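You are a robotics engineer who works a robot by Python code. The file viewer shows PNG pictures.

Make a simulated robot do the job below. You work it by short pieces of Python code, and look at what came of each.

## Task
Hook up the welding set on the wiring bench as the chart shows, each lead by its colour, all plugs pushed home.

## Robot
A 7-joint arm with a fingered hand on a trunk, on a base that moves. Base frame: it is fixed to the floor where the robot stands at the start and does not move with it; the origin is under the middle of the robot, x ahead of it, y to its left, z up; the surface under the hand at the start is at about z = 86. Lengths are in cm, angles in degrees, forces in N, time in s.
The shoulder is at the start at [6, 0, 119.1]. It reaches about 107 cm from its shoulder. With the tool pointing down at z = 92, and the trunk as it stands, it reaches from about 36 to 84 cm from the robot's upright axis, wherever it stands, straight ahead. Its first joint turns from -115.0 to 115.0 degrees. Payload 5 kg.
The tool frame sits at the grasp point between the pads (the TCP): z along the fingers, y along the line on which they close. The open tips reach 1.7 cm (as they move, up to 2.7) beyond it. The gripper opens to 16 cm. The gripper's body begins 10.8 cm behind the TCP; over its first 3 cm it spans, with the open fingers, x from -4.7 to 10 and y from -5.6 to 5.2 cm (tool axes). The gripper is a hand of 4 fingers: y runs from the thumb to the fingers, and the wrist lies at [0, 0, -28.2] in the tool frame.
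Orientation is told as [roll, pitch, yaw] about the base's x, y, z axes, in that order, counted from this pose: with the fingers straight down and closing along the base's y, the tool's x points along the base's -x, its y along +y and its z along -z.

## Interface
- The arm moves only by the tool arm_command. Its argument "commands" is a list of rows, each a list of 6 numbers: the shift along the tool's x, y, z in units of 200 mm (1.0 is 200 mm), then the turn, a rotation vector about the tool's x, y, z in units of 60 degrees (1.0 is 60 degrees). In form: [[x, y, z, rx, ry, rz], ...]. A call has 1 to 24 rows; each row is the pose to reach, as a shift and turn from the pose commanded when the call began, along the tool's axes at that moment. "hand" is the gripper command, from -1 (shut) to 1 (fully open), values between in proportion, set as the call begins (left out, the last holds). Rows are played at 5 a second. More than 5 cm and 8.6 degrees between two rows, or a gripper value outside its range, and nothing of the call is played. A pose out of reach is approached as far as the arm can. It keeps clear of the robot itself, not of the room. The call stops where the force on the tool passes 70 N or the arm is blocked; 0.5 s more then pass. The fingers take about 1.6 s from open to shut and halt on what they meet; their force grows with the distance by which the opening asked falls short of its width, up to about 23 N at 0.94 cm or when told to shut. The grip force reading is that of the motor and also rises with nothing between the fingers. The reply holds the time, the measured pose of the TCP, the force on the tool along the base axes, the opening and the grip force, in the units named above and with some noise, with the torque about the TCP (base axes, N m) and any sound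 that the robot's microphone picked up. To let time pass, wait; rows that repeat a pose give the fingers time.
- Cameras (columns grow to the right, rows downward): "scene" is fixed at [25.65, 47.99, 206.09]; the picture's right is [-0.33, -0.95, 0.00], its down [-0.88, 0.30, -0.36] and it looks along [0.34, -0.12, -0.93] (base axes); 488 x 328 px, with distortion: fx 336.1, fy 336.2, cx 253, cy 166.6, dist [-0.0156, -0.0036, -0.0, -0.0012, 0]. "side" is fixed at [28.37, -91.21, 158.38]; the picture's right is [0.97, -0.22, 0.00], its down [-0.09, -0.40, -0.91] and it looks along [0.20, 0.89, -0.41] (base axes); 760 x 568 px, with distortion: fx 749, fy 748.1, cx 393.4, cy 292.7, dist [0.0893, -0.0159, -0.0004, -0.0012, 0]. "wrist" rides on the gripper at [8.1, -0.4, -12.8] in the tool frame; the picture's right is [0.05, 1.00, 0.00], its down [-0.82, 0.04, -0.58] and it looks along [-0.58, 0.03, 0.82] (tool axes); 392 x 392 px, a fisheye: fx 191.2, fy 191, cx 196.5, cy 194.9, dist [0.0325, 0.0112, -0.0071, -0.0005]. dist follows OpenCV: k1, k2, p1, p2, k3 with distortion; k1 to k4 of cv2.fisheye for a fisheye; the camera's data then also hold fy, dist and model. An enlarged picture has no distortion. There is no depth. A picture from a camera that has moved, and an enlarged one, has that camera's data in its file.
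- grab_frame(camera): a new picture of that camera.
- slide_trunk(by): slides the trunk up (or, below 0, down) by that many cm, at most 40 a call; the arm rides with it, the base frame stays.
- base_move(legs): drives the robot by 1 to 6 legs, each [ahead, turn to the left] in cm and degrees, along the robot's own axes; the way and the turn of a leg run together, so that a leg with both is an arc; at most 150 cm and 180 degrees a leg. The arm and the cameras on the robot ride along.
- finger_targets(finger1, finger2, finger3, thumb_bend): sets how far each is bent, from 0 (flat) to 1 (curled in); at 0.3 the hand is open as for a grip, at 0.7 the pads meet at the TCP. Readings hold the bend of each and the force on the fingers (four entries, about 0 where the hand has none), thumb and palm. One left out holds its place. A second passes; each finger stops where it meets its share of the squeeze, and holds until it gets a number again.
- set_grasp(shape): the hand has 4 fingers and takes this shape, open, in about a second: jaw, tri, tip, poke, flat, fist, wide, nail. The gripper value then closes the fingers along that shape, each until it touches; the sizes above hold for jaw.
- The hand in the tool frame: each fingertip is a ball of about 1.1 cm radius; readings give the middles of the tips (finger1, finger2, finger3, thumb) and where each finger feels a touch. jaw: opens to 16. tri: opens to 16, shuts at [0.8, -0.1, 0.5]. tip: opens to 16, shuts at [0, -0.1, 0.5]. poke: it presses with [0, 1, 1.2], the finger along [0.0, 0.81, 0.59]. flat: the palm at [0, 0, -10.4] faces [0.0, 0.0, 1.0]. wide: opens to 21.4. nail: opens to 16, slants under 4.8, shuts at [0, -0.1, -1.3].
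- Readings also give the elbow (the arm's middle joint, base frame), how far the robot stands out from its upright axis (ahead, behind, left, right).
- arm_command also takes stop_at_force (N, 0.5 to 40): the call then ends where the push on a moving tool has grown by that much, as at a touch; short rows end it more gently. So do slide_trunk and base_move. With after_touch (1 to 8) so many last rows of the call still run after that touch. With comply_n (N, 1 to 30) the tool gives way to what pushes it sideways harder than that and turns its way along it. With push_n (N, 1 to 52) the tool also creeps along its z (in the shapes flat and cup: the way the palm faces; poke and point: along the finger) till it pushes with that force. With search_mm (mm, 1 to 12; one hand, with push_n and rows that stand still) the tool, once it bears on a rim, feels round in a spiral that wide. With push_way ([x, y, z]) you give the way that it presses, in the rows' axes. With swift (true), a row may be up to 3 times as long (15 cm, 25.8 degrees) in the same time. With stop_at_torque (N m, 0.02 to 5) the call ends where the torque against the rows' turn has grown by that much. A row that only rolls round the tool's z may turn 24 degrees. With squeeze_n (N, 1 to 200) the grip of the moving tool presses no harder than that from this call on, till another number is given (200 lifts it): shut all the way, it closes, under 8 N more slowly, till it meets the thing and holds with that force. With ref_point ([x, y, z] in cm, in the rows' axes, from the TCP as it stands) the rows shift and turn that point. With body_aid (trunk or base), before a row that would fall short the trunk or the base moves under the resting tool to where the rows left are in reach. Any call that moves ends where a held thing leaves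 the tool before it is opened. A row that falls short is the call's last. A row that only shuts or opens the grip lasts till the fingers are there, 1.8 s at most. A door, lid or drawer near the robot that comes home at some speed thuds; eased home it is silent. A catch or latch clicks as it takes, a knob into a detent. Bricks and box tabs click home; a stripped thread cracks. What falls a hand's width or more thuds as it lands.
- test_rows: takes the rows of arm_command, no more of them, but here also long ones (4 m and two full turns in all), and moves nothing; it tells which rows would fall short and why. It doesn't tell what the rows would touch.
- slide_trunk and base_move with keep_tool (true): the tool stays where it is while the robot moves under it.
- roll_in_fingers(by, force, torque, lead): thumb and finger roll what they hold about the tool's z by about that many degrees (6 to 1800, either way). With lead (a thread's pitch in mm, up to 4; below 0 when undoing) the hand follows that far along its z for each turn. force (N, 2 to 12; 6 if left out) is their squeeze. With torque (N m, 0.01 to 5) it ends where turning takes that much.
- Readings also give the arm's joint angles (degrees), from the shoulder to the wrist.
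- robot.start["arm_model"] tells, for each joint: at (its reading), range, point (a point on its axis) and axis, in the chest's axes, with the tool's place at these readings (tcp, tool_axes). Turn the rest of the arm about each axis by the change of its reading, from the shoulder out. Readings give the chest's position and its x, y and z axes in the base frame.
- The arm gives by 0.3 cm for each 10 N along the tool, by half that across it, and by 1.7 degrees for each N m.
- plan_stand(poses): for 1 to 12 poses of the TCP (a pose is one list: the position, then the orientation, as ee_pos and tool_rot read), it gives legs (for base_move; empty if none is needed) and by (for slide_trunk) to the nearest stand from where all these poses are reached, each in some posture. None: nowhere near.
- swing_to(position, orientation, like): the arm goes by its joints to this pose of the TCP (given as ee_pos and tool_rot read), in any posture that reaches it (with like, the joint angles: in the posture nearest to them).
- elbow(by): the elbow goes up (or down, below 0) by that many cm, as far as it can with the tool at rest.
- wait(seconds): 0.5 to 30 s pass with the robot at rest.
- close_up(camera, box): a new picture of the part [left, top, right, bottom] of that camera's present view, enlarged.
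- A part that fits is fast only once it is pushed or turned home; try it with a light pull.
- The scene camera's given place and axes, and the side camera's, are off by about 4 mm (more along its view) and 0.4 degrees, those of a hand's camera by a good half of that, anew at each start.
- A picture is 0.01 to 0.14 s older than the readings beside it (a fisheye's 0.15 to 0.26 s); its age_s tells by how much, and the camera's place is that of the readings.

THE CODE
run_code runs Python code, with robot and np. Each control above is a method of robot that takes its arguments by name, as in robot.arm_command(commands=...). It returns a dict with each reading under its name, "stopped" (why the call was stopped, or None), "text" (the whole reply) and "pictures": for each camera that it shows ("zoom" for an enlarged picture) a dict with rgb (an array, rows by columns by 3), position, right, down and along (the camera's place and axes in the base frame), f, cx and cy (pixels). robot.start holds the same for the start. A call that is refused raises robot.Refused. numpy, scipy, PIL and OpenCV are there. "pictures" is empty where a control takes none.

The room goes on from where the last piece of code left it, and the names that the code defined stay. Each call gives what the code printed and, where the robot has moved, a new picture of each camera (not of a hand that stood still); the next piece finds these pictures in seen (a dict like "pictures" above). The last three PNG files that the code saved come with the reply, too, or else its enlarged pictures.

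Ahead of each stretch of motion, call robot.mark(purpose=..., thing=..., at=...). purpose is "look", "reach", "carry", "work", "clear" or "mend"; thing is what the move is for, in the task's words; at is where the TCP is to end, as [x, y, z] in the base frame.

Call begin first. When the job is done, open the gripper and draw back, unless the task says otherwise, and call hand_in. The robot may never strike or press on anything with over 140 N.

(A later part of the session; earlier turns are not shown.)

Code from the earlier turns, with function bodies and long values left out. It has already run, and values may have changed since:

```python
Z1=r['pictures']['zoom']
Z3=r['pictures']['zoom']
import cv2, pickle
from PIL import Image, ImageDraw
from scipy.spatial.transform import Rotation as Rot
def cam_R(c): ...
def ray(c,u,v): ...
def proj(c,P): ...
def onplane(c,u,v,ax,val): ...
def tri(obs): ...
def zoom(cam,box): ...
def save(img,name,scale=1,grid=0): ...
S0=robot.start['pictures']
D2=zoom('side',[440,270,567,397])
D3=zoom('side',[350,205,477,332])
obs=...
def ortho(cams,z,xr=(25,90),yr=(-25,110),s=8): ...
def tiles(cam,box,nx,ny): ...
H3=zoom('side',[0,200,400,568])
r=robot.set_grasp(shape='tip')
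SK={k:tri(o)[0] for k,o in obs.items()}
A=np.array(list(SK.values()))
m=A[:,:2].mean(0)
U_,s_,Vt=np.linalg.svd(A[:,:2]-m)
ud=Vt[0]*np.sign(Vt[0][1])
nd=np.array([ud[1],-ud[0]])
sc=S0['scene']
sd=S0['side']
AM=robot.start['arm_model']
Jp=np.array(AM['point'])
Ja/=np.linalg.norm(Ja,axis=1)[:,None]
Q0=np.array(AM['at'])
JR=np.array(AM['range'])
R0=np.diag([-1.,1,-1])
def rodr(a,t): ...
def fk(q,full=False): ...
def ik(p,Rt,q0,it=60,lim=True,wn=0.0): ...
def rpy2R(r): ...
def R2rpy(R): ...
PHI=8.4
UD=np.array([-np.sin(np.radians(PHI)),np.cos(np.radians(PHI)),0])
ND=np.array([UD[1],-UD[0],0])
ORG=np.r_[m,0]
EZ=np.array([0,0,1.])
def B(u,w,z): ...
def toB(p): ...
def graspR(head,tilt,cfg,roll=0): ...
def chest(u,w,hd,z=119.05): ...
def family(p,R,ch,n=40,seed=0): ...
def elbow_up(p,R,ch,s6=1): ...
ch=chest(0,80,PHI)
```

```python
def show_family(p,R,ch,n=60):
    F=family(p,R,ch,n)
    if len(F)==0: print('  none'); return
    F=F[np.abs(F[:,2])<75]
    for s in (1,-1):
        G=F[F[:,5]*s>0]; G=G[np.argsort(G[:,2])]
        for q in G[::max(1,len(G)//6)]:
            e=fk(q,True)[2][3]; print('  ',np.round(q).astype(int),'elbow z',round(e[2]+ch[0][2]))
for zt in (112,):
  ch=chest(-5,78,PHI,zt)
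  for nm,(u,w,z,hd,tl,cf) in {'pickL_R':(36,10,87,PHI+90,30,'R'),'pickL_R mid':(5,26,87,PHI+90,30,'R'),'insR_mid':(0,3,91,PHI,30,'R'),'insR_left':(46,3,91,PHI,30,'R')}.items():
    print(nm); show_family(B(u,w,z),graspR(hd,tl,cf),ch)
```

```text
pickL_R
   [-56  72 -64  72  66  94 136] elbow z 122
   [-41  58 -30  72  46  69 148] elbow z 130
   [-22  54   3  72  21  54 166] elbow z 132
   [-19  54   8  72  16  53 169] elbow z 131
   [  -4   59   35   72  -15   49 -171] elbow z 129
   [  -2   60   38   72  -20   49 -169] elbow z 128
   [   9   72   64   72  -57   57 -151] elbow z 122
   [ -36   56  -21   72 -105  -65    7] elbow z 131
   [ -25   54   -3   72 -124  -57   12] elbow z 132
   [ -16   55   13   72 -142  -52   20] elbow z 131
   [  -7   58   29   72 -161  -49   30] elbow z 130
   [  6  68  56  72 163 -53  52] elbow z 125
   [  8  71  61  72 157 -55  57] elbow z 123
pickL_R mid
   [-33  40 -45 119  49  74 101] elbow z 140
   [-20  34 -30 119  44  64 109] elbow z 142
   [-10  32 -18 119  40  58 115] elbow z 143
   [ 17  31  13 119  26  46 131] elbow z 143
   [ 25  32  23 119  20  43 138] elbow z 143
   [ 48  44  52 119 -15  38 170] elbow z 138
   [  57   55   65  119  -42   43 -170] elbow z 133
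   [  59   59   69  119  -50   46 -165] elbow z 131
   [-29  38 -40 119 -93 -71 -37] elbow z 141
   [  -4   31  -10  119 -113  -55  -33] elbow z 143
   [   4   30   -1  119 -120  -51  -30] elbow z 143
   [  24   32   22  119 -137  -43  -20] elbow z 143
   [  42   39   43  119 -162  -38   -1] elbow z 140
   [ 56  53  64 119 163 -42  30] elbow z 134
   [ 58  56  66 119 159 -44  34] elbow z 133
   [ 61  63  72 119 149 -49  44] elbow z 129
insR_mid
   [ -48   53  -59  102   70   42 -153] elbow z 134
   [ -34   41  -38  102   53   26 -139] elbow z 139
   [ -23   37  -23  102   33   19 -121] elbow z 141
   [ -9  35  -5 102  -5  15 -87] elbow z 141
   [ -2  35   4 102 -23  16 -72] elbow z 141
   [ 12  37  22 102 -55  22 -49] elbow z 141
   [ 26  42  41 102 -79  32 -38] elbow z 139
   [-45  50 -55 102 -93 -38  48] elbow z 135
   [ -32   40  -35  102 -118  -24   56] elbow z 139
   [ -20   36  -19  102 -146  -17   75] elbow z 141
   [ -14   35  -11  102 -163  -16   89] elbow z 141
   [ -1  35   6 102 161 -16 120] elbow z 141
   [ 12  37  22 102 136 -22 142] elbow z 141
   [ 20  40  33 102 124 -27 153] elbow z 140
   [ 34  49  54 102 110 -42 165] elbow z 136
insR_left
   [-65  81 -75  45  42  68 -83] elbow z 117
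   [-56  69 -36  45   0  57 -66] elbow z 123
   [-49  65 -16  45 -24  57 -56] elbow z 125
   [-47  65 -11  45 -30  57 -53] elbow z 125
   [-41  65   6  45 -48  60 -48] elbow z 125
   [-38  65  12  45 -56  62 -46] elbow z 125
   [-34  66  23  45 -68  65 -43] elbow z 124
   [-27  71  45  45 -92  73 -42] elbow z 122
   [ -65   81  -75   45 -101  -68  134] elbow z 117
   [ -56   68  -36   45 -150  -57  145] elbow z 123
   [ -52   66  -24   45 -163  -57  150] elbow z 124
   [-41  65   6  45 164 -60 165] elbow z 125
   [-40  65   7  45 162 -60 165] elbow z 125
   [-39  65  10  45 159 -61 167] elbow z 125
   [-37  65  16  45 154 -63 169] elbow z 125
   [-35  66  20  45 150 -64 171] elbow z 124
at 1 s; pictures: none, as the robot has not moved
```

```python
from scipy import ndimage, optimize
def planeview(c,P0,e1,e2,hw,hh,s):
    a=(np.arange(-int(hw*s),int(hw*s)+1))/s; b=(np.arange(-int(hh*s),int(hh*s)+1))/s
    Aa,Bb=np.meshgrid(a,b); P=np.array(P0)+Aa.ravel()[:,None]*e1+Bb.ravel()[:,None]*e2
    uv=proj(c,P).reshape(*Aa.shape,2).astype(np.float32)
    return cv2.remap(c['rgb'],uv[...,0],uv[...,1],cv2.INTER_CUBIC)
def zoom_at(cam,P,px,base=None):
    c=base or (seen[cam] if cam in seen else S0[cam]); u,v=proj(c,P); h,w=c['rgb'].shape[:2]
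    hw=px/2; hh=hw*h/w
    u=np.clip(u,hw,w-hw); v=np.clip(v,hh,h-hh)
    z=zoom(cam,[u-hw,v-hh,u+hw,v+hh]); z['cam']=cam; return z
def ringfit(c,P0,rad=1.4,rng=0.9,s=30):
    im=planeview(c,P0,-UD,-EZ,2.8,2.8,s).astype(float).mean(2); n=im.shape[0]//2
    im=ndimage.gaussian_filter(im,1.0); th=np.linspace(0,2*np.pi,72,endpoint=False)
    def sc(x):
        f=lambda r: ndimage.map_coordinates(im,[n+(x[1]+r*np.sin(th))*s,n+(x[0]+r*np.cos(th))*s],order=1)
        return -np.mean(np.clip(f(x[2]-0.08)-f(x[2]+0.08),-8,25))
    g=np.arange(-rng,rng+.01,0.07); best=min(((sc([a,b,rad]),a,b) for a in g for b in g))
    o=optimize.minimize(sc,[best[1],best[2],rad],method='Nelder-Mead',options=dict(xatol=1e-3,fatol=1e-3,initial_simplex=np.array([best[1],best[2],rad])+np.r_[np.zeros((1,3)),np.eye(3)*0.05]))
    P=np.array(P0)-UD*o.x[0]-EZ*o.x[1]
    return proj(c,P),P,o.x[2],-o.fun
SK['J_DATA']=onplane(Z1,230,219,2,98.0); SK['J_WORK']=onplane(Z1,325,175,2,98.0)
print(toB(SK['J_DATA']),toB(SK['J_WORK']))
OBS=[]  # (point name, cam dict, kind, u, v, tool pose or None)
tl=[];
for k,p in SK.items():
    row=[]
    for cam in ('side','scene','wrist'):
        z=zoom_at(cam,p,{'side':126,'scene':81,'wrist':66}[cam]); uv,P,rad,q=ringfit(z,p)
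        row.append((z,uv,P,rad,q)); 
        im=planeview(z,P,-UD,-EZ,2.2,2.2,22).copy(); cv2.circle(im,(48,48),int(rad*22),(255,0,0),1); tl.append(im)
    print(k,[ (np.round(toB(x[2])[[0,2]],2).tolist(),round(x[3],2),round(x[4],1)) for x in row])
    OBS.append((k,row))
M=np.vstack([np.hstack(tl[i*9:(i+1)*9]) for i in range(6)]); save(M,'rings.png')
```

```text
[50.14  0.07 98.  ] [42.2   0.15 98.  ]
C_SUPPLY [([-45.05, 97.87], np.float64(1.4), np.float64(25.0)), ([-46.01, 97.98], np.float64(1.43), np.float64(9.2)), ([-45.12, 98.43], np.float64(1.4), np.float64(25.0))]
C_RETURN [([-40.51, 91.24], np.float64(1.4), np.float64(25.0)), ([-39.86, 92.04], np.float64(1.36), np.float64(9.3)), ([-40.02, 92.08], np.float64(1.4), np.float64(25.0))]
C_CONTROL [([-50.65, 90.94], np.float64(1.4), np.float64(25.0)), ([-51.35, 91.7], np.float64(1.42), np.float64(6.0)), ([-50.58, 91.64], np.float64(1.4), np.float64(25.0))]
F_CONTROL [([-10.67, 98.13], np.float64(1.4), np.float64(25.0)), ([-10.47, 97.49], np.float64(1.4), np.float64(25.0)), ([-10.54, 98.75], np.float64(1.4), np.float64(25.0))]
F_WIN [([-20.44, 98.11], np.float64(1.4), np.float64(25.0)), ([-20.65, 97.29], np.float64(1.4), np.float64(25.0)), ([-20.3, 98.74], np.float64(1.4), np.float64(25.0))]
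F_POWER [([-5.91, 91.12], np.float64(1.4), np.float64(25.0)), ([-5.98, 90.28], np.float64(1.4), np.float64(25.0)), ([-6.12, 91.89], np.float64(1.4), np.float64(25.0))]
F_GAS [([-14.93, 91.11], np.float64(1.4), np.float64(25.0)), ([-15.04, 90.28], np.float64(1.46), np.float64(25.0)), ([-15.0, 91.95], np.float64(1.4), np.float64(25.0))]
F_WOUT [([-26.02, 91.18], np.float64(1.4), np.float64(25.0)), ([-26.17, 90.21], np.float64(1.4), np.float64(25.0)), ([-25.74, 91.95], np.float64(1.4), np.float64(25.0))]
W_MINUS [([30.36, 90.94], np.float64(1.4), np.float64(25.0)), ([30.29, 90.31], np.float64(1.4), np.float64(25.0)), ([29.19, 91.57], np.float64(1.4), np.float64(25.0))]
W_SENSE [([20.76, 91.18], np.float64(1.4), np.float64(25.0)), ([21.18, 90.83], np.float64(1.4), np.float64(25.0)), ([22.5, 90.34], np.float64(0.15), np.float64(15.2))]
W_PLUS [([11.85, 91.19], np.float64(1.4), np.float64(25.0)), ([12.13, 90.63], np.float64(1.4), np.float64(25.0)), ([11.31, 91.93], np.float64(1.47), np.float64(13.9))]
W_FEEDER [([7.28, 98.13], np.float64(1.41), np.float64(24.8)), ([7.67, 97.71], np.float64(1.4), np.float64(25.0)), ([7.01, 98.76], np.float64(1.42), np.float64(11.8))]
W_COOLER [([16.43, 98.09], np.float64(1.4), np.float64(20.2)), ([16.67, 97.64], np.float64(1.4), np.float64(25.0)), ([17.75, 97.21], np.float64(1.32), np.float64(4.6))]
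W_DATA [([26.92, 98.28], np.float64(1.22), np.float64(12.0)), ([26.28, 97.14], np.float64(1.4), np.float64(25.0)), ([25.68, 98.4], np.float64(1.28), np.float64(13.9))]
J_GAS [([53.82, 91.09], np.float64(1.4), np.float64(25.0)), ([54.17, 91.02], np.float64(1.4), np.float64(25.0)), ([55.08, 91.79], np.float64(1.4), np.float64(0.0))]
J_SENSE [([46.41, 90.92], np.float64(1.4), np.float64(25.0)), ([46.34, 90.36], np.float64(1.4), np.float64(25.0)), ([44.93, 91.53], np.float64(1.39), np.float64(25.0))]
J_DATA [([49.85, 98.13], np.float64(1.4), np.float64(25.0)), ([50.2, 97.99], np.float64(1.4), np.float64(25.0)), ([51.04, 98.9], np.float64(1.4), np.float64(0.0))]
J_WORK [([41.6, 98.17], np.float64(1.46), np.float64(11.5)), ([42.12, 98.13], np.float64(1.4), np.float64(25.0)), ([43.1, 98.9], np.float64(1.4), np.float64(0.0))]
at 1 s; pictures: rings.png
```

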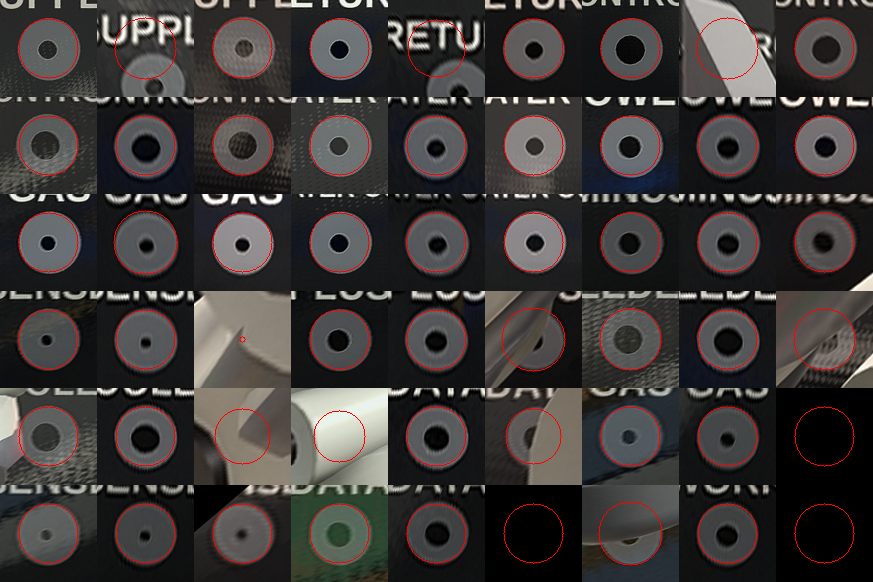

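```python
def ringfit(c,P0,rad=1.4,rng=1.6,s=30):
    im=planeview(c,P0,-UD,-EZ,3.4,3.4,s).astype(float).mean(2); n=im.shape[0]//2
    im=ndimage.gaussian_filter(im,1.0); th=np.linspace(0,2*np.pi,72,endpoint=False)
    f=lambda x,r: ndimage.map_coordinates(im,[n+(x[1]+r*np.sin(th))*s,n+(x[0]+r*np.cos(th))*s],order=1)
    sc=lambda x: -np.mean(np.clip(f(x,rad-0.1)-f(x,rad+0.1),-8,20))
    g=np.arange(-rng,rng+.01,0.08); best=min(((sc([a,b]),a,b) for a in g for b in g)); x=np.array(best[1:])
    rs=np.arange(rad-0.25,rad+0.251,0.02)
    for it in range(3):
        pr=np.array([f(x,r) for r in rs]); gr=np.clip(-np.gradient(pr,axis=0),0,None)**2
        wt=gr.sum(0); re=(gr*rs[:,None]).sum(0)/(wt+1e-9); ok=wt>0.15*np.median(wt)
        Am=np.stack([np.cos(th),np.sin(th),np.ones_like(th)],1)
        for _ in range(4):
            sol=np.linalg.lstsq(Am[ok],re[ok],rcond=None)[0]; res=Am@sol-re; ok2=ok&(np.abs(res)<max(0.025,2*np.median(np.abs(res[ok]))))
            if ok2.sum()>10: ok=ok2
        x=x+sol[:2]
    P=np.array(P0)-UD*x[0]-EZ*x[1]
    return proj(c,P),P,sol[2],-best[0],int(ok.sum())
def toolpose(r): return np.array(r['ee_pos'],float), rpy2R(r['tool_rot'])
CUR=r
good={'side':[k for k in SK if k not in('W_DATA','J_WORK')],'scene':[k for k in SK if k not in ('C_CONTROL',)],
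      'wrist':['C_SUPPLY','C_RETURN','C_CONTROL','F_CONTROL','F_WIN','F_POWER','F_GAS','F_WOUT','W_MINUS','J_SENSE']}
BO=[]
def strip(z): return {k:v for k,v in z.items() if k!='rgb'}
for k,row in OBS:
    for x in row:
        z=x[0]
        if k in good[z['cam']]:
            uv,P,rad,q,n=ringfit(z,SK[k])
            if q>14 and abs(rad-1.4)<0.06: BO.append((k,strip(z),uv))
            else: print('drop',k,z['cam'],rad,q,n)
CAL={'scene':np.zeros(6),'side':np.zeros(6),'wrist':np.zeros(6)}
def corr(c,cal=None):
    """camera dict with the estimated mount error applied (camera axes)"""
    cal=CAL if cal is None else cal; d=cal[c['cam']]; R=cam_R(c).T
    R2=R@Rot.from_rotvec(np.radians(d[3:])).as_matrix(); o=dict(c)
    o['position']=np.array(c['position'])+R@d[:3]; o['right'],o['down'],o['along']=R2[:,0],R2[:,1],R2[:,2]; return o
names=list(SK); UPPER=['C_SUPPLY','F_CONTROL','F_WIN','W_FEEDER','W_COOLER','W_DATA','J_DATA','J_WORK']
FREE={}; FO=[]
def ba(verbose=True):
    global CAL,SK,PANEL
    fn=list(FREE)
    def unpack(x):
        cal={'scene':x[0:6],'side':x[6:12],'wrist':x[12:18]}; slope,w0,zl,zu=x[18:22]; wu=dict(zip('CFWJ',x[22:26]))
        S={k:B(x[26+i],w0+slope*x[26+i]+wu[k[0]],zu if k in UPPER else zl) for i,k in enumerate(names)}
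        for i,k in enumerate(fn): S[k]=x[44+3*i:47+3*i]
        return cal,S
    def res(x):
        cal,S=unpack(x); o=[]
        for k,c,uv in BO+FO:
            cc=corr(c,cal); e=(proj(cc,S[k])-uv)/c['f']; dist=np.linalg.norm(S[k]-cc['position'])
            sg={'side':0.00025,'scene':0.0004,'wrist':np.hypot(0.0012,0.05/dist)}[c['cam']]*(2 if k in FREE else 1)
            o.append(e/sg)
        for n_,sp,sr in (('scene',0.3,0.3),('side',0.3,0.3),('wrist',0.18,0.2)):
            o.append(cal[n_][:3]/(sp*np.array([1,1,1.6]))); o.append(cal[n_][3:]/sr)
        o.append(x[22:26]/0.05)
        return np.concatenate(o)
    x0=np.r_[CAL['scene'],CAL['side'],CAL['wrist'],0,0,91,98,np.zeros(4),[toB(SK[k])[0] for k in names],np.ravel([FREE[k] for k in fn])]
    s=optimize.least_squares(res,x0,loss='soft_l1',f_scale=2); CAL,S=unpack(s.x); SK={k:S[k] for k in names}
    for k in fn: FREE[k]=S[k]
    cov=np.linalg.inv(s.jac.T@s.jac); sd=np.sqrt(np.diag(cov)); PANEL=s.x[18:26]
    if verbose:
        print('rms',np.sqrt(np.mean(s.fun**2)).round(2),'max',np.abs(s.fun).max().round(1)); print(CAL); print('slope deg',np.degrees(s.x[18]).round(2),'w0,zl,zu',s.x[19:22],'sd',sd[19:22],sd[26].round(2),'wu',s.x[22:26])
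        print({k:round(float(toB(SK[k])[0]),2) for k in names})
    return s
s=ba()
```

```text
drop C_SUPPLY scene 1.4441421155353993 8.544843481566202 34
rms 0.23 max 1.3
{'scene': array([-0.14, -0.12,  0.09,  0.19, -0.23, -0.09]), 'side': array([-0.02, -0.04, -0.  ,  0.05,  0.11, -0.02]), 'wrist': array([-0.04, -0.06, -0.04,  0.09,  0.27,  0.11])}
slope deg -0.1 w0,zl,zu [-0.5  91.01 98.02] sd [0.27 0.3  0.28] 0.2 wu [-0.   -0.01  0.    0.01]
{'C_SUPPLY': -45.17, 'C_RETURN': -40.16, 'C_CONTROL': -50.7, 'F_CONTROL': -10.08, 'F_WIN': -20.1, 'F_POWER': -5.58, 'F_GAS': -14.6, 'F_WOUT': -25.63, 'W_MINUS': 30.48, 'W_SENSE': 21.48, 'W_PLUS': 12.45, 'W_FEEDER': 7.96, 'W_COOLER': 16.96, 'W_DATA': 26.48, 'J_GAS': 54.54, 'J_SENSE': 46.52, 'J_DATA': 50.54, 'J_WORK': 42.51}
at 1 s; pictures: none, as the robot has not moved
```

```python
PL0={'blueL':(66,51.5),'blueR':(73,5.5),'blackL':(60.3,71.5),'blackR':(66,34.5),'whiteL':(54.3,78),'whiteR':(71,-9.5),'purpleL':(54.5,50.5),'purpleR':(61.8,6),
'pinkL':(47.7,74.5),'pinkR':(53.3,35),'greenL':(39.8,77),'greenR':(57,-11.5),'redL':(45,42.5),'redR':(51,7.5),'orangeL':(40,52),'orangeR':(46,11.5),'yellowL':(31.3,62),'yellowR':(39.6,16.5)}
RAD={'blue':0.9,'black':1.25,'white':1.1,'purple':0.9,'pink':1.1,'green':0.85,'red':0.9,'orange':1.25,'yellow':0.7}
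def topview(c,P,hw=5,hh=2.5,s=36,label=''):
    # image right = -u, image down = +w
    im=Image.fromarray(planeview(c,P,-UD,-ND,hw,hh,s)); d=ImageDraw.Draw(im); b=toB(P)
    for u in range(int(np.ceil(b[0]-hw)),int(np.floor(b[0]+hw))+1):
        x=(b[0]-u)*s+int(hw*s); d.line([(x,0),(x,5)],fill=(255,255,0)); 
        if u%2==0: d.text((x-6,5),str(u),fill=(255,255,0))
        for w in range(int(np.ceil(b[1]-hh)),int(np.floor(b[1]+hh))+1):
            y=(w-b[1])*s+int(hh*s); d.point([(x,y),(x+1,y),(x,y+1),(x-1,y),(x,y-1)],fill=(0,255,255))
    for w in range(int(np.ceil(b[1]-hh)),int(np.floor(b[1]+hh))+1):
        y=(w-b[1])*s+int(hh*s); d.text((2,y-5),str(w),fill=(255,255,0))
    d.text((im.width-90,im.height-12),label,fill=(255,0,0)); return np.array(im)
PZ={}
ims=[]
for k,(x,y) in PL0.items():
    P=np.array([x,y,86+RAD[k[:-1]]]); cam='wrist' if k in('blueR','blackR','whiteR','purpleR','greenR','redR','orangeR','yellowR','redL','orangeL') else 'scene'
    z=zoom_at(cam,P,{'scene':60,'wrist':56}[cam]); PZ[k]=z
    ims.append(topview(corr(z),P,label=k+' '+cam))
save(np.vstack([np.hstack(ims[i*3:(i+1)*3]) for i in range(3)]),'pl1.png')
save(np.vstack([np.hstack(ims[i*3:(i+1)*3]) for i in range(3,6)]),'pl2.png')
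```

```text
at 1 s; pictures: pl1.png, pl2.png
```

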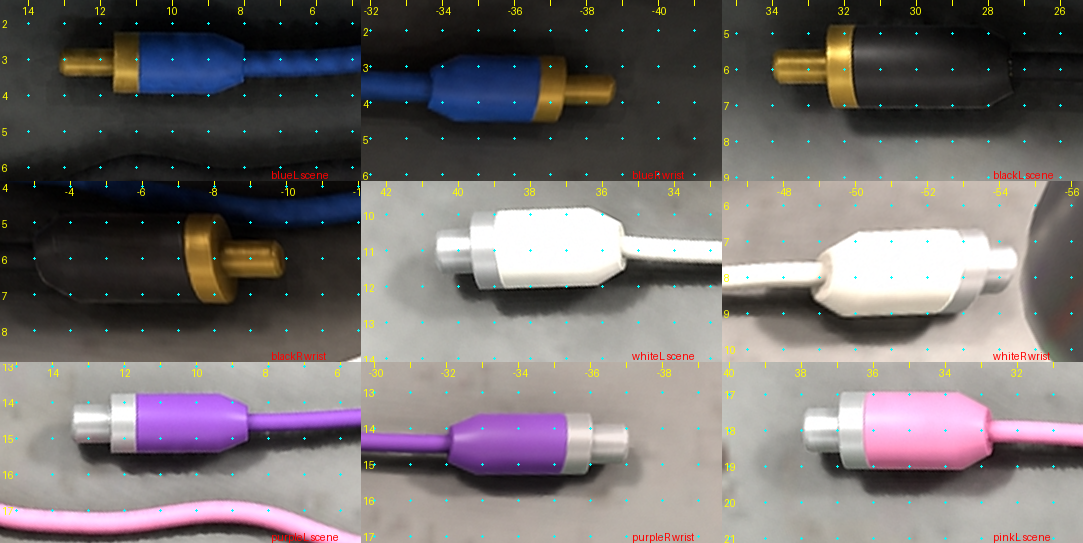

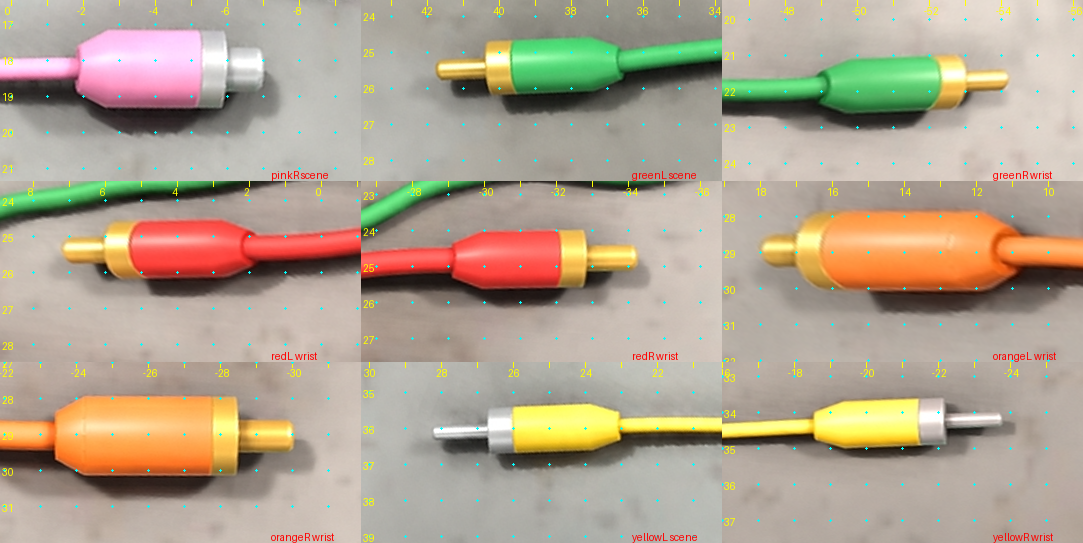

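```python
import time
RAD={'blue':0.8,'black':1.1,'white':1.05,'purple':0.8,'pink':1.05,'green':0.72,'red':0.8,'orange':1.1,'yellow':0.62}
PIN={'blue':1.45,'red':1.45,'black':1.5,'orange':1.5,'white':1.0,'pink':1.0,'purple':1.1,'green':1.35,'yellow':1.5}
PINR={'blue':.35,'red':.35,'black':.45,'orange':.45,'white':.6,'pink':.6,'purple':.5,'green':.27,'yellow':.175}
BODY={'blue':3.6,'red':3.6,'black':5.0,'orange':5.0,'white':4.2,'pink':4.2,'purple':3.8,'green':3.8,'yellow':3.6}
def curchest(r): return np.array(r['chest position'],float), np.array(r['chest axes'],float).T
def best(p,R,ch,s6=-1,j3=0):
    F=family(p,R,ch,30)
    if len(F)==0: return None
    F=F[F[:,5]*s6>0]
    if len(F)==0: return None
    return F[np.argmin(np.abs(F[:,2]-j3))]
for zt in (119,132):
    ch=(np.array([0,0,zt]),np.eye(3)); print(zt)
    for nm,(u,w,z,hd,tl,cf) in {'pick':(-51,8,87,PHI-87,45,'F'),'above':(-51,10,97,PHI-87,45,'F'),'pulled':(-84,12,92,PHI-70,45,'F'),'pre':(-50.7,8,91,PHI,45,'F'),'ins':(-50.7,2,91,PHI,45,'F')}.items():
        print(nm,best(B(u,w,z),graspR(hd,tl,cf,5),ch))
    ch=chest(3,77,PHI,zt)
    for k in ('J_GAS','W_MINUS','W_PLUS','F_POWER','F_CONTROL','F_WOUT','C_SUPPLY'):
        print(k,best(SK[k]-2.2*ND,graspR(PHI,45,'F'),ch),best(SK[k]-2.2*ND,graspR(PHI,45,'R'),ch))
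```

```text
119
pick [ -8.85  60.21   1.24  80.57 142.03 -69.62  54.9 ]
above [-14.34  47.68  -6.59  88.25 150.1  -69.27  47.17]
pulled [ 17.23  54.06  -7.95  84.78 113.82 -29.81  21.57]
pre [ 14.42  40.14   1.91 118.61 -18.73 -28.79 101.61]
ins [  9.69  44.39  -0.77 108.12 -25.47 -22.72 109.05]
J_GAS [-46.11  66.91   0.16  58.59 130.37 -41.88  12.08] [ -47.51   66.94   -2.66   58.58  133.24  -40.59 -169.42]
W_MINUS [-29.71  48.66  -0.79  98.01  75.81 -24.42  49.83] [ -28.65   48.65    0.58   98.03   75.94  -25.25 -130.61]
W_PLUS [-13.92  43.35  -3.65 110.54  24.72 -22.04  87.15] [-16.14  43.48  -6.31 110.54  21.39 -21.49 -88.49]
F_POWER [  8.81  43.14  -1.23 110.89 -16.3  -23.22 110.49] [  8.44  43.14  -1.69 110.92 -16.75 -23.35 -68.77]
F_CONTROL [ 15.12  35.49   0.35 110.27 -42.77 -16.36 129.35] [ 14.38  35.49  -0.55 110.27 -43.58 -16.71 -49.32]
F_WOUT [ 27.7   49.15  -3.18  97.   -65.03 -27.31 147.03] [ 30.51  49.1    0.5   97.   -66.   -24.99 -35.22]
C_SUPPLY [  48.12   56.53    6.68   68.48 -118.09  -37.62 -166.09] [  43.27   56.36   -1.89   68.48 -107.88  -41.55   11.11]
132
pick [ -8.74  76.09   1.49  70.5  137.19 -66.06  59.66]
above [-10.9   61.55  -1.71  83.89 140.59 -64.82  56.89]
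pulled [ 19.13  68.82  -5.32  77.71  97.44 -30.51  39.92]
pre [ 13.52  58.53   0.86 111.29  -8.84 -41.    97.3 ]
ins [ 10.58  61.33   0.29 101.   -12.27 -32.72  99.6 ]
J_GAS [-41.94  82.65  10.    47.94 113.84 -43.98  22.16] [ -45.33   82.28    2.02   47.96  121.68  -40.2  -160.51]
W_MINUS [-33.47  64.77  -5.71  90.9   57.21 -26.43  75.05] [ -31.12   64.62   -2.65   90.9    58.59  -28.3  -107.72]
W_PLUS [ -8.54  60.56   2.7  103.44  26.4  -34.71  88.92] [-11.31  60.51  -0.54 103.45  24.03 -33.92 -86.63]
F_POWER [ 10.92  60.42   1.25 103.78  -4.64 -33.98 102.26] [  9.13  60.41  -0.84 103.79  -5.96 -34.41 -74.57]
F_CONTROL [ 14.17  51.58  -0.79 106.58 -19.33 -28.52 111.64] [ 14.57  51.57  -0.32 106.58 -19.05 -28.35 -69.02]
F_WOUT [ 28.16  64.97  -2.6   89.87 -46.69 -31.57 129.61] [ 32.65  65.     3.32  89.87 -46.94 -27.77 -56.74]
C_SUPPLY [  57.18   71.87   24.07   63.97 -136.88  -24.89 -170.5 ] [ 43.27  69.29  -1.97  63.98 -97.08 -37.61  -3.77]
at 1 s; pictures: none, as the robot has not moved
```

```python
def hand_spheres(op=3.0):
    S=[]
    def cap(a,b,r,n=6):
        for t in np.linspace(0,1,n): S.append([*(np.array(a)*(1-t)+np.array(b)*t),r])
    for x in (3,-3): cap([x,3.2,-10.4],[x,12.4,-1.4],1.15,9)
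    h=op/2+1.1
    cap([0,3.2,-10.4],[0,4.6+h*0.3,-5],1.25); cap([0,4.6+h*0.3,-5],[0,h,0.9],1.1)
    cap([0,-3.4,-10.4],[0,-4.6-h*0.3,-5],1.3); cap([0,-4.6-h*0.3,-5],[0,-h,0.7],1.1)
    for x in (-2.2,2.2):
        for y in (-2.8,2.5): cap([x,y,-13],[x,y,-16],2.8,2)
    cap([5,0,-14],[8.9,-0.4,-14],1.0,3); S.append([8.8,-0.4,-13.6,2.0]); S.append([-6,0,-14.5,1.6])
    cap([0,0,-19],[0,0,-24],4,3); S.append([0,0,-28.2,7])
    return np.array(S)
def clear(p,R,op=3.0):
    S=hand_spheres(op); P=S[:,:3]@R.T+p; b=np.array([toB(x) for x in P]); w=b[:,1]-PANEL[1]
    dt=b[:,2]-86-S[:,3]
    du=np.maximum(0,np.maximum(-58.5-b[:,0],b[:,0]-60)); dz=np.maximum(0,b[:,2]-107)
    dp=np.where((du>0)|(dz>0),np.sqrt(np.maximum(w,0)**2+du**2+dz**2),w)-S[:,3]
    dc=np.sqrt(np.maximum(0,w+11+0.3*np.maximum(0,b[:,2]-110))**2+np.maximum(0,np.maximum(-24-b[:,0],b[:,0]-33))**2)-S[:,3]
    return round(dt.min(),2),round(dp.min(),2),round(dc.min(),1)
def simswing(q0,q1,ch,n=11,op=3):
    for t in np.linspace(0,1,n):
        p,R=fk(np.array(q0)*(1-t)+np.array(q1)*t); p=ch[1]@p+ch[0]; R=ch[1]@R
        print(round(t,1),toB(p),R[:,2],clear(p,R,op))
ch=curchest(CUR)
def plugR(face,tail,tilt=45,cfg='F',roll=5):
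    a=np.array(face)-np.array(tail); return graspR(np.degrees(np.arctan2(a[1],a[0])),tilt,cfg,roll)
Rw=plugR(B(-53.45,7.75,87),B(-49.2,7.95,87)); pw=B(-51,7.85,87.3)-Rw[:,2]*0.8
print(clear(pw,Rw,3.4))
pab=pw+np.array([0,0,9])-ND*3+UD*2
qab=best(pab,Rw,ch); print(qab, R2rpy(Rw), pab)
simswing(CUR['joint angles'],qab,ch,op=16)
```

```text
(np.float64(0.03), np.float64(0.56), np.float64(12.6))
[-17.61  47.23  -7.77  89.65 152.06 -69.92  48.94] [  7.05  44.78 106.08] [67.61 -7.11 96.86]
0.0 [-25.53  22.51 120.67] [ 0.  0. -1.] (np.float64(32.67), np.float64(22.51), np.float64(31.7))
0.1 [-20.01  16.37 118.85] [ 0.11  0.23 -0.97] (np.float64(28.79), np.float64(17.68), np.float64(23.5))
0.2 [-16.15   9.58 118.48] [ 0.26  0.4  -0.88] (np.float64(26.4), np.float64(14.57), np.float64(15.4))
0.3 [-14.99   2.55 118.8 ] [ 0.44  0.48 -0.76] (np.float64(25.46), np.float64(9.8), np.float64(8.3))
0.4 [-17.03  -3.9  118.82] [ 0.62  0.45 -0.65] (np.float64(25.32), np.float64(4.98), np.float64(3.0))
0.5 [-21.97  -8.71 117.68] [ 0.76  0.3  -0.57] (np.float64(25.09), np.float64(4.09), np.float64(2.5))
0.6 [-28.84 -10.83 114.94] [ 0.83  0.07 -0.55] (np.float64(23.9), np.float64(2.9), np.float64(1.2))
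0.7 [-36.24  -9.64 110.74] [ 0.79 -0.19 -0.58] (np.float64(21.27), np.float64(0.27), np.float64(2.7))
0.8 [-42.65  -5.1  105.72] [ 0.64 -0.43 -0.64] (np.float64(17.32), np.float64(-11.68), np.float64(10.0))
0.9 [-46.91   2.12 100.81] [ 0.39 -0.61 -0.69] (np.float64(12.73), np.float64(-6.8), np.float64(16.4))
1.0 [-48.43  10.83  96.86] [ 0.08 -0.71 -0.7 ] (np.float64(8.48), np.float64(1.19), np.float64(17.0))
at 1 s; pictures: none, as the robot has not moved
```

```python
def swing_eval(q0,q1,ch,op=3,n=15):
    P=[];C=[]
    for t in np.linspace(0,1,n):
        p,R=fk(np.array(q0)*(1-t)+np.array(q1)*t); p=ch[1]@p+ch[0]; R=ch[1]@R; P.append(p); C.append(clear(p,R,op))
    P=np.array(P); a,b=P[0],P[-1]; d=(b-a); t=np.clip((P-a)@d/(d@d+1e-9),0,1); dev=np.linalg.norm(P-a-t[:,None]*d,axis=1).max()
    return np.array(C).min(0),round(dev,1),round(np.linalg.norm(np.diff(P,axis=0),axis=1).sum(),1), round(P[:,2].min()-min(a[2],b[2]),1)
def ikw(p,R,q0,ch): return ik(ch[1].T@(p-ch[0]),ch[1].T@R,q0)
q0=np.array(CUR['joint angles'])
for hd,qi in ((-87,[-15,40,0,100,150,-69,48]),(-60,[-5,35,0,110,115,-45,40]),(-40,[0,35,0,110,80,-35,45]),(-20,[5,35,0,115,40,-30,70])):
    for (u,w,z) in ((-45,22,105),(-42,20,110),(-45,16,108),(-40,26,104)):
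        R=graspR(PHI+hd,45,'F',5); q,e=ikw(B(u,w,z),R,qi,ch)
        print(hd,(u,w,z),np.round(q),round(e,2),swing_eval(q0,q,ch,16))
```

```text
-87 (-45, 22, 105) [-19.  27.  -3. 112. 151. -74.  56.] 0.0 (array([16.61,  0.92,  7.2 ]), np.float64(25.7), np.float64(75.6), np.float64(0.0))
-87 (-42, 20, 110) [-21.  25.  -2. 105. 157. -83.  55.] 0.0 (array([21.61,  5.34,  7.3 ]), np.float64(28.0), np.float64(77.9), np.float64(0.0))
-87 (-45, 16, 108) [-18.  31.  -2.  99. 155. -80.  51.] 0.01 (array([19.61,  1.54,  5.  ]), np.float64(29.5), np.float64(79.5), np.float64(0.0))
-87 (-40, 26, 104) [-25.  25.  -2. 117. 153. -76.  63.] 0.0 (array([15.61,  1.44,  8.8 ]), np.float64(24.2), np.float64(74.0), np.float64(0.0))
-60 (-45, 22, 105) [-14.  17.   2. 128. 122. -54.  48.] 0.0 (array([16.61,  5.22, 12.  ]), np.float64(19.1), np.float64(60.1), np.float64(0.0))
-60 (-42, 20, 110) [-15.  14.   5. 122. 133. -61.  41.] 0.0 (array([21.62,  6.4 , 11.8 ]), np.float64(21.3), np.float64(63.3), np.float64(0.0))
-60 (-45, 16, 108) [-12.  20.   4. 117. 129. -57.  39.] 0.0 (array([19.61,  3.07,  9.5 ]), np.float64(22.7), np.float64(64.1), np.float64(0.0))
-60 (-40, 26, 104) [-21.  15.   4. 133. 126. -58.  56.] 0.0 (array([15.61,  7.6 , 13.7 ]), np.float64(19.3), np.float64(59.6), np.float64(0.0))
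-40 (-45, 22, 105) [ -7.  10.   4. 138.  95. -38.  46.] 0.0 (array([16.61,  7.81, 15.3 ]), np.float64(14.4), np.float64(46.9), np.float64(0.0))
-40 (-42, 20, 110) [-10.   6.   6. 133. 113. -41.  30.] 0.0 (array([21.61, 10.07, 15.5 ]), np.float64(16.0), np.float64(51.2), np.float64(0.0))
-40 (-45, 16, 108) [ -7.  13.   4. 128. 107. -38.  31.] 0.01 (array([19.61,  6.35, 12.9 ]), np.float64(17.1), np.float64(51.5), np.float64(0.0))
-40 (-40, 26, 104) [-13.   8.   8. 144. 100. -44.  53.] 0.0 (array([15.61,  8.7 , 17.2 ]), np.float64(15.3), np.float64(47.4), np.float64(0.0))
-20 (-45, 22, 105) [  0.   6.   1. 144.  47. -22.  61.] 0.0 (array([16.1 ,  9.22, 18.8 ]), np.float64(8.8), np.float64(32.2), np.float64(0.0))
-20 (-42, 20, 110) [-13.   1.  -6. 140.  83. -19.  26.] 0.02 (array([21.63, 11.85, 18.5 ]), np.float64(10.5), np.float64(36.3), np.float64(0.0))
-20 (-45, 16, 108) [-12.   9. -11. 134.  66. -15.  39.] 0.01 (array([19.61,  8.15, 16.3 ]), np.float64(10.4), np.float64(35.2), np.float64(0.0))
-20 (-40, 26, 104) [-54.  11. -44. 134. 124. -18.  -6.] 8.05 (array([16.47,  8.62, 15.2 ]), np.float64(15.4), np.float64(49.0), np.float64(0.0))
at 1 s; pictures: none, as the robot has not moved
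```

```python
R=graspR(PHI-47,45,'F',5); p=B(-43,22,107); q,e=ikw(p,R,[-7,10,4,138,100,-40,46],ch); print(q,e,swing_eval(q0,q,ch,16))
def brief(r):
    print('t',r['t'],'stop',r['stopped'],'| B',toB(r['ee_pos']),'rot',r['tool_rot'],'F',r['contact_force'],'M',r['moment'],'w',r['width'],'g',r['grasp_force'],'q',np.round(r['joint angles']).astype(int))
    ex=[l for l in r['text'].split('\n') if l.split(':')[0] not in ('t','ee_pos','tool_rot','contact_force','moment','width','grasp_force','shape','bend','finger forces','fingertips','joint angles','elbow','trunk travel left (down, up)','robot x, y, heading','stands out','chest position','chest axes')]
    if ex: print('   ',ex)
robot.mark(purpose='reach', thing='white lead, right plug', at=pw.tolist())
CUR=robot.swing_to(position=p.tolist(),orientation=R2rpy(R).tolist(),like=q.tolist()); brief(CUR)
```

```text
[-10.44  10.08   6.32 134.25 112.72 -46.34  41.57] 0.006971675761028712 (array([18.62,  9.29, 14.7 ]), np.float64(16.4), np.float64(53.1), np.float64(0.0))
t 6.5 stop None | B [-42.95  22.09 106.92] rot [7.2, 44.9, 146.6] F [-0.5, -0.2, -0.3] M [0.02, -0.02, -0.02] w 15.98 g 0.1 q [-12  10   5 134 113 -46  42]
at 7 s; pictures: scene, wrist, side
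```

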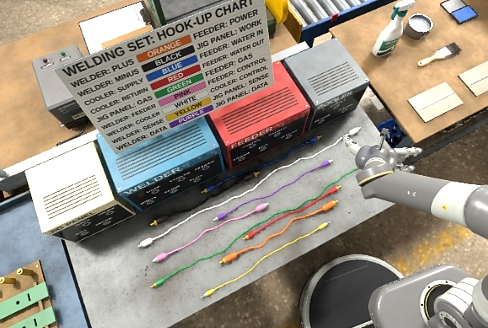

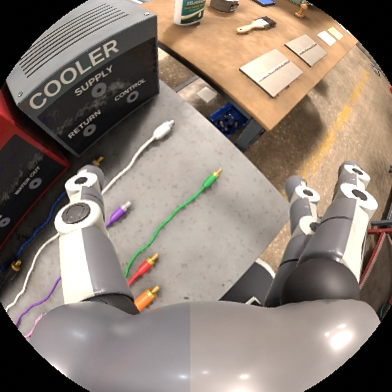

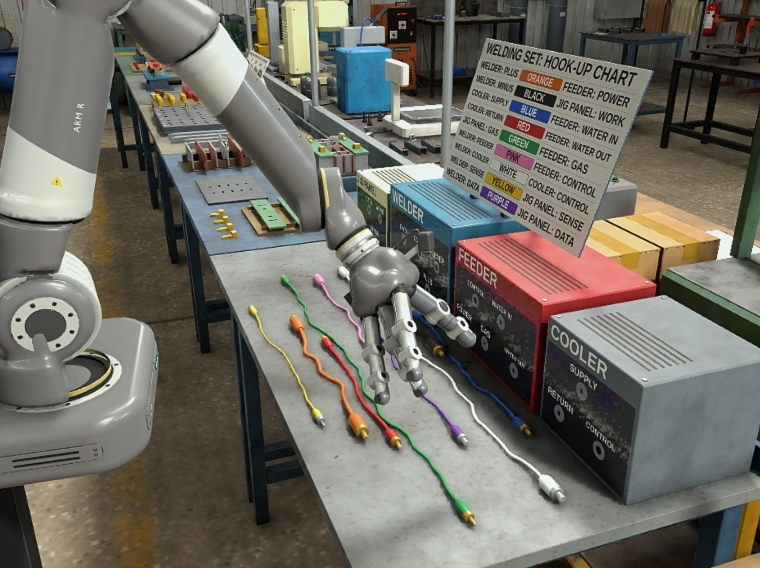

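```python
def addsock(keys,cam='wrist',px=None,show=True):
    out=[]
    for k in keys:
        c=dict(seen[cam]); c['cam']=cam
        d=np.linalg.norm(SK[k]-c['position']); w=px or max({'side':126,'scene':81,'wrist':66}[cam], 8/d*c['f'])
        z=zoom_at(cam,SK[k],w); cz=corr(z)
        uv,P,rad,q,n=ringfit(cz,SK[k],rng=0.8)
        ok=q>12 and abs(rad-1.4)<0.06 and n>25
        print(k,cam,'off',toB(P)-toB(SK[k]),round(rad,2),round(q,1),n,ok)
        if ok: BO.append((k,strip(z),uv))
def interp(p0,R0_,wps,step=4.5,ang=8.0):
    """poses along straight pieces through the waypoints"""
    out=[]; p,R=np.array(p0,float),R0_
    for wp in wps:
        p1,R1=np.array(wp[0],float),wp[1]; st=wp[2] if len(wp)>2 else step
        rv=Rot.from_matrix(R1@R.T).as_rotvec(); n=max(1,int(np.ceil(max(np.linalg.norm(p1-p)/st,np.degrees(np.linalg.norm(rv))/ang)-1e-6)))
        for i in range(1,n+1): out.append((p+(p1-p)*i/n,Rot.from_rotvec(rv*i/n).as_matrix()@R))
        p,R=p1,R1
    return out
def torows(p0,R0_,poses):
    return [[*(R0_.T@(p-p0)/20).tolist(),*(np.degrees(Rot.from_matrix(R0_.T@R).as_rotvec())/60).tolist()] for p,R in poses]
def hv(w): return float(np.clip(w/8-1,-1,1))
def go(poses,test=False,**kw):
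    global CUR
    p0,Rr=toolpose(CUR)
    if test:
        return robot.test_rows(commands=torows(p0,Rr,poses))['text']
    while poses:
        p0,Rr=toolpose(CUR); n=len(poses) if len(poses)<=24 else (len(poses)+1)//2
        CUR=robot.arm_command(commands=torows(p0,Rr,poses[:n]),**kw); poses=poses[n:]; brief(CUR)
        if CUR['stopped']: break
    return CUR
def path(*wps,**k): return interp(*toolpose(CUR),wps,**k)
addsock(['C_SUPPLY','C_RETURN','C_CONTROL','F_WOUT'])
addsock(['C_SUPPLY','C_RETURN','C_CONTROL'],'scene')
addsock(['W_DATA','J_WORK'],'side')
s=ba()
pab=pw+np.array([0,0,5])-ND*1.5+UD*1.0
ps=path((pab,Rw)); print(len(ps),[clear(*x,op=max(3.6,16-2*i)) for i,x in enumerate(ps)]); print(go(ps+[(pw,Rw)],test=True))
```

```text
C_SUPPLY wrist off [ 0.19 -0.   -0.21] 1.42 20.0 71 True
C_RETURN wrist off [ 0.23 -0.   -0.27] 1.43 20.0 72 True
C_CONTROL wrist off [ 0.17 -0.   -0.26] 1.42 20.0 72 True
F_WOUT wrist off [ 0.33  0.   -0.24] 1.42 20.0 72 True
C_SUPPLY scene off [-0.    0.    0.02] 1.41 20.0 72 True
C_RETURN scene off [-0.02 -0.   -0.03] 1.41 20.0 72 True
C_CONTROL scene off [ 0.04 -0.    0.03] 1.41 20.0 72 True
W_DATA side off [-0.01 -0.    0.01] 1.41 16.7 59 True
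J_WORK side off [0.   0.   0.01] 1.4 20.0 67 True
rms 0.24 max 1.5
{'scene': array([-0.13, -0.07,  0.08,  0.15, -0.24, -0.12]), 'side': array([-0.07, -0.05,  0.14,  0.05,  0.08,  0.  ]), 'wrist': array([ 0.02, -0.15, -0.05,  0.13,  0.31,  0.09])}
slope deg -0.08 w0,zl,zu [-0.36 90.98 97.99] sd [0.18 0.26 0.24] 0.09 wu [-0. -0.  0.  0.]
{'C_SUPPLY': -45.06, 'C_RETURN': -40.05, 'C_CONTROL': -50.57, 'F_CONTROL': -9.99, 'F_WIN': -20.01, 'F_POWER': -5.48, 'F_GAS': -14.5, 'F_WOUT': -25.52, 'W_MINUS': 30.57, 'W_SENSE': 21.57, 'W_PLUS': 12.54, 'W_FEEDER': 8.04, 'W_COOLER': 17.04, 'W_DATA': 26.56, 'J_GAS': 54.62, 'J_SENSE': 46.61, 'J_DATA': 50.62, 'J_WORK': 42.59}
6 [(np.float64(16.18), np.float64(11.66), np.float64(27.0)), (np.float64(13.93), np.float64(9.87), np.float64(27.0)), (np.float64(11.68), np.float64(8.3), np.float64(26.0)), (np.float64(9.42), np.float64(6.91), np.float64(24.1)), (np.float64(7.17), np.float64(4.76), np.float64(19.3)), (np.float64(4.91), np.float64(2.44), np.float64(14.4))]
every row is in reach
fingertips at the last pose, as now bent (base frame): [[59.2, -12.0, 92.2], [62.2, -10.8, 88.3], [58.0, -7.9, 88.0], [80.1, -7.2, 86.8]]
at 7 s; pictures: scene, wrist, side, 120_zoom.png, 121_zoom.png, 122_zoom.png
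```

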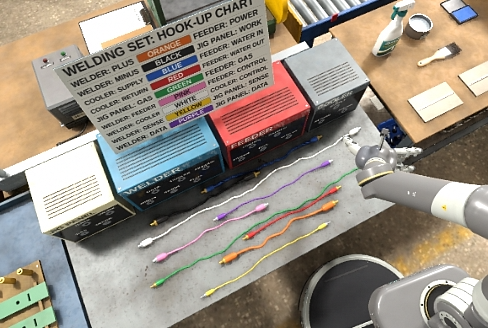

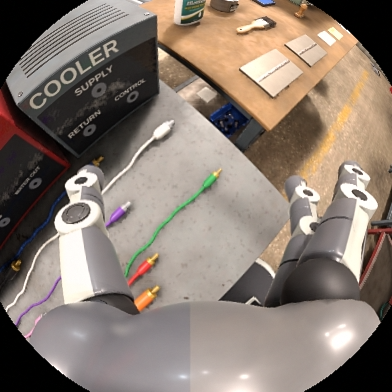

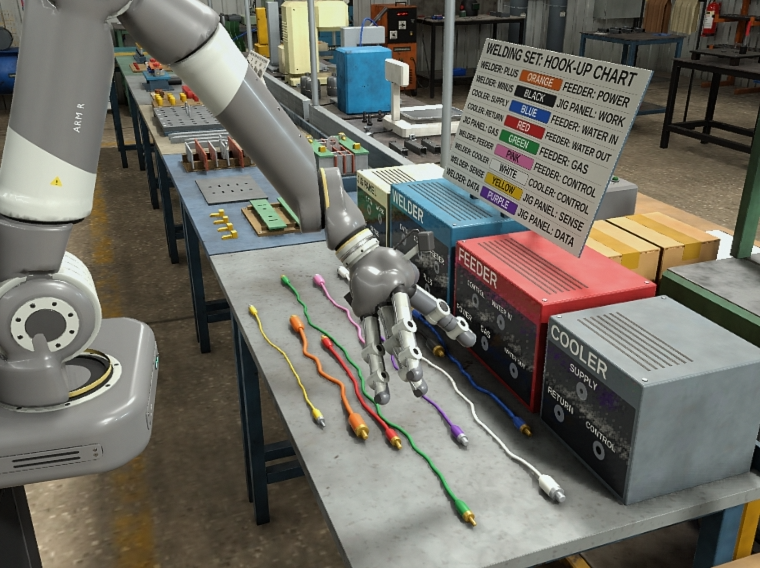

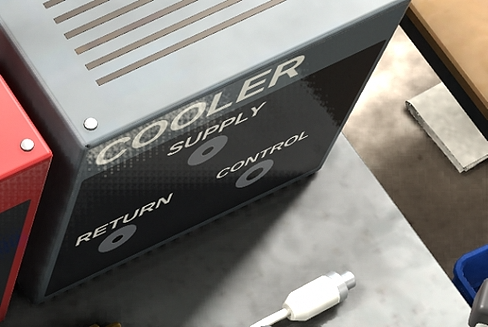

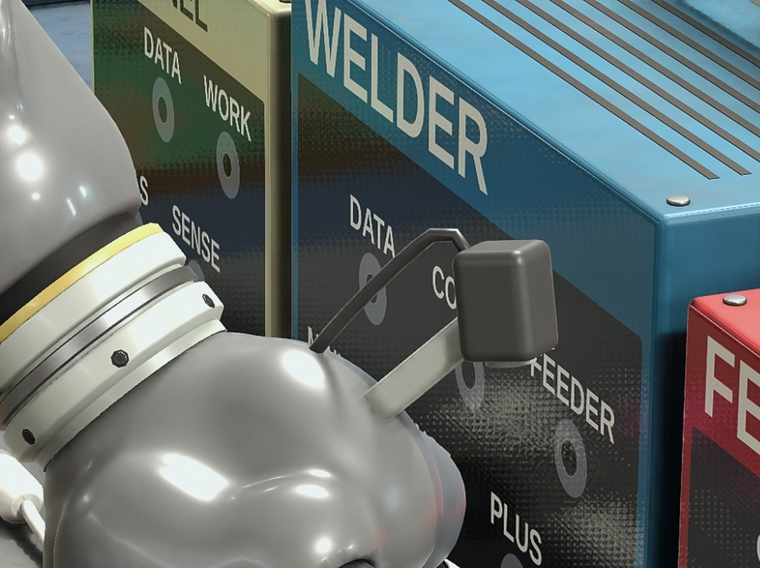

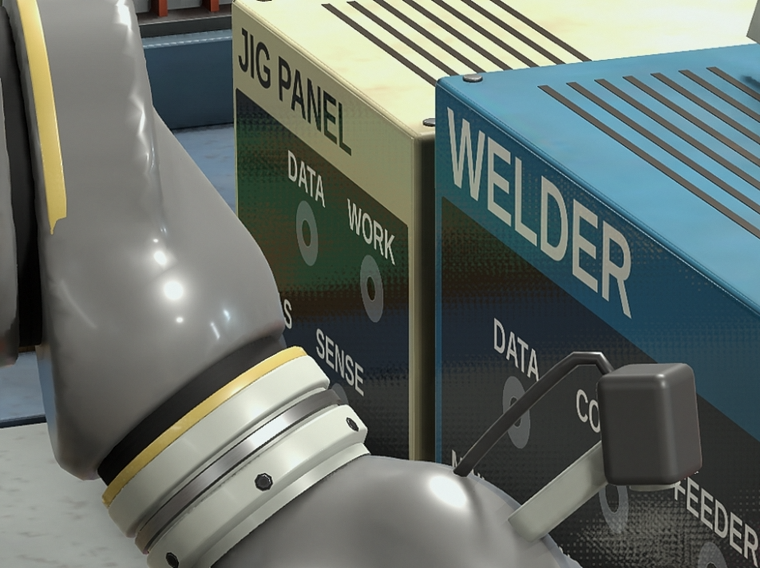

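```python
go(path((pab,Rw,3.0)),hand=hv(3.6)); print(CUR['fingertips'],CUR['bend'])
def wz(P,px=110):
    c=dict(CUR['pictures']['wrist']) if CUR.get('pictures') and 'wrist' in CUR['pictures'] else dict(robot.grab_frame(camera='wrist')['pictures']['wrist'])
    return zoom_at('wrist',P,px,base=c)
z=wz(B(-51.5,7.9,87.05)); save(topview(corr(z),B(-51.5,7.9,87.05),5,3.5,50),'a.png')
zs=zoom_at('side',np.array(CUR['ee_pos'])+[0,3,4],190); save(zs['rgb'],'b.png')
```

```text
t 8.4 stop None | B [-49.53   9.23  92.97] rot [7.2, 44.7, 105.8] F [-0.5, 0.7, 0.3] M [0.05, -0.04, 0.02] w 6.15 g 0.0 q [-11  53   1  85 146 -72  54]
    ["joints allow a turn about the tool's z of: [130.0, -280.0]"]
[[3.02, 12.46, -1.55], [0.02, 3.35, 0.64], [-2.93, 12.54, -1.52], [0.05, -5.26, 0.45]] [0.01, 0.59, 0.01, 0.5]
at 9 s; pictures: scene, wrist, side, a.png, b.png
```

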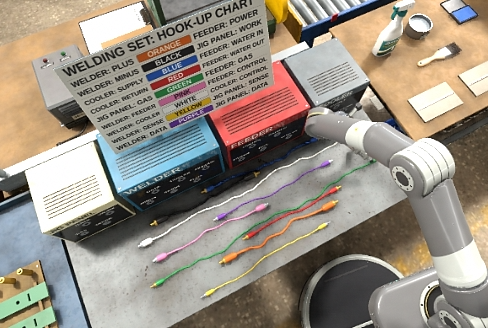

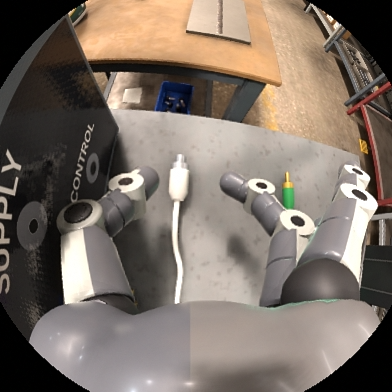

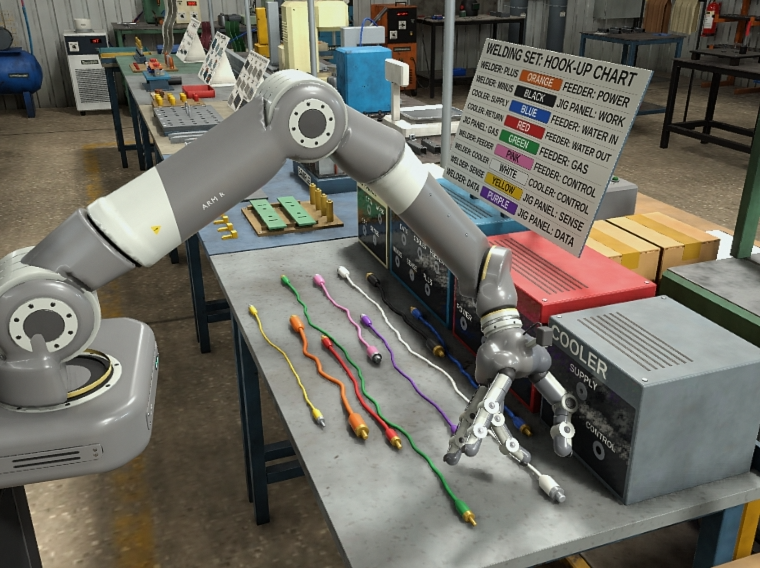

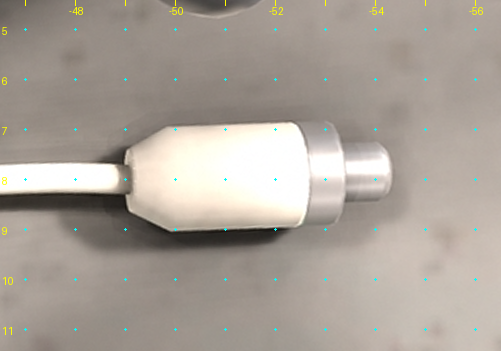

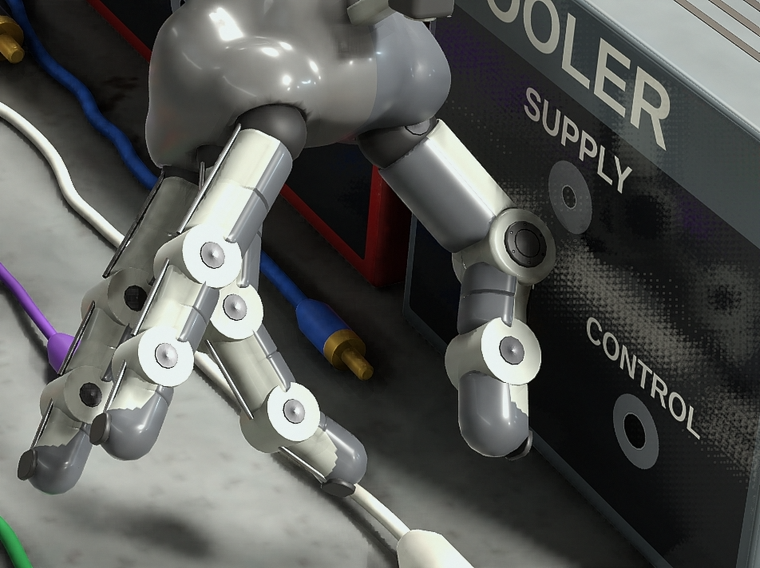

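```python
r=robot.grab_frame(camera='wrist'); print(r['text']); print(r.keys())
zw=r['pictures']['wrist']; zw['cam']='wrist'
save(zw['rgb'],'a.png',2.2,20)
zs=zoom_at('side',np.array(CUR['ee_pos'])+[0,3,4],190); save(zs['rgb'],'b.png',1,50)
```

```text
taken
dict_keys(['stopped', 'text', 'taken', 'pictures'])
at 9 s; pictures: a.png, b.png
```

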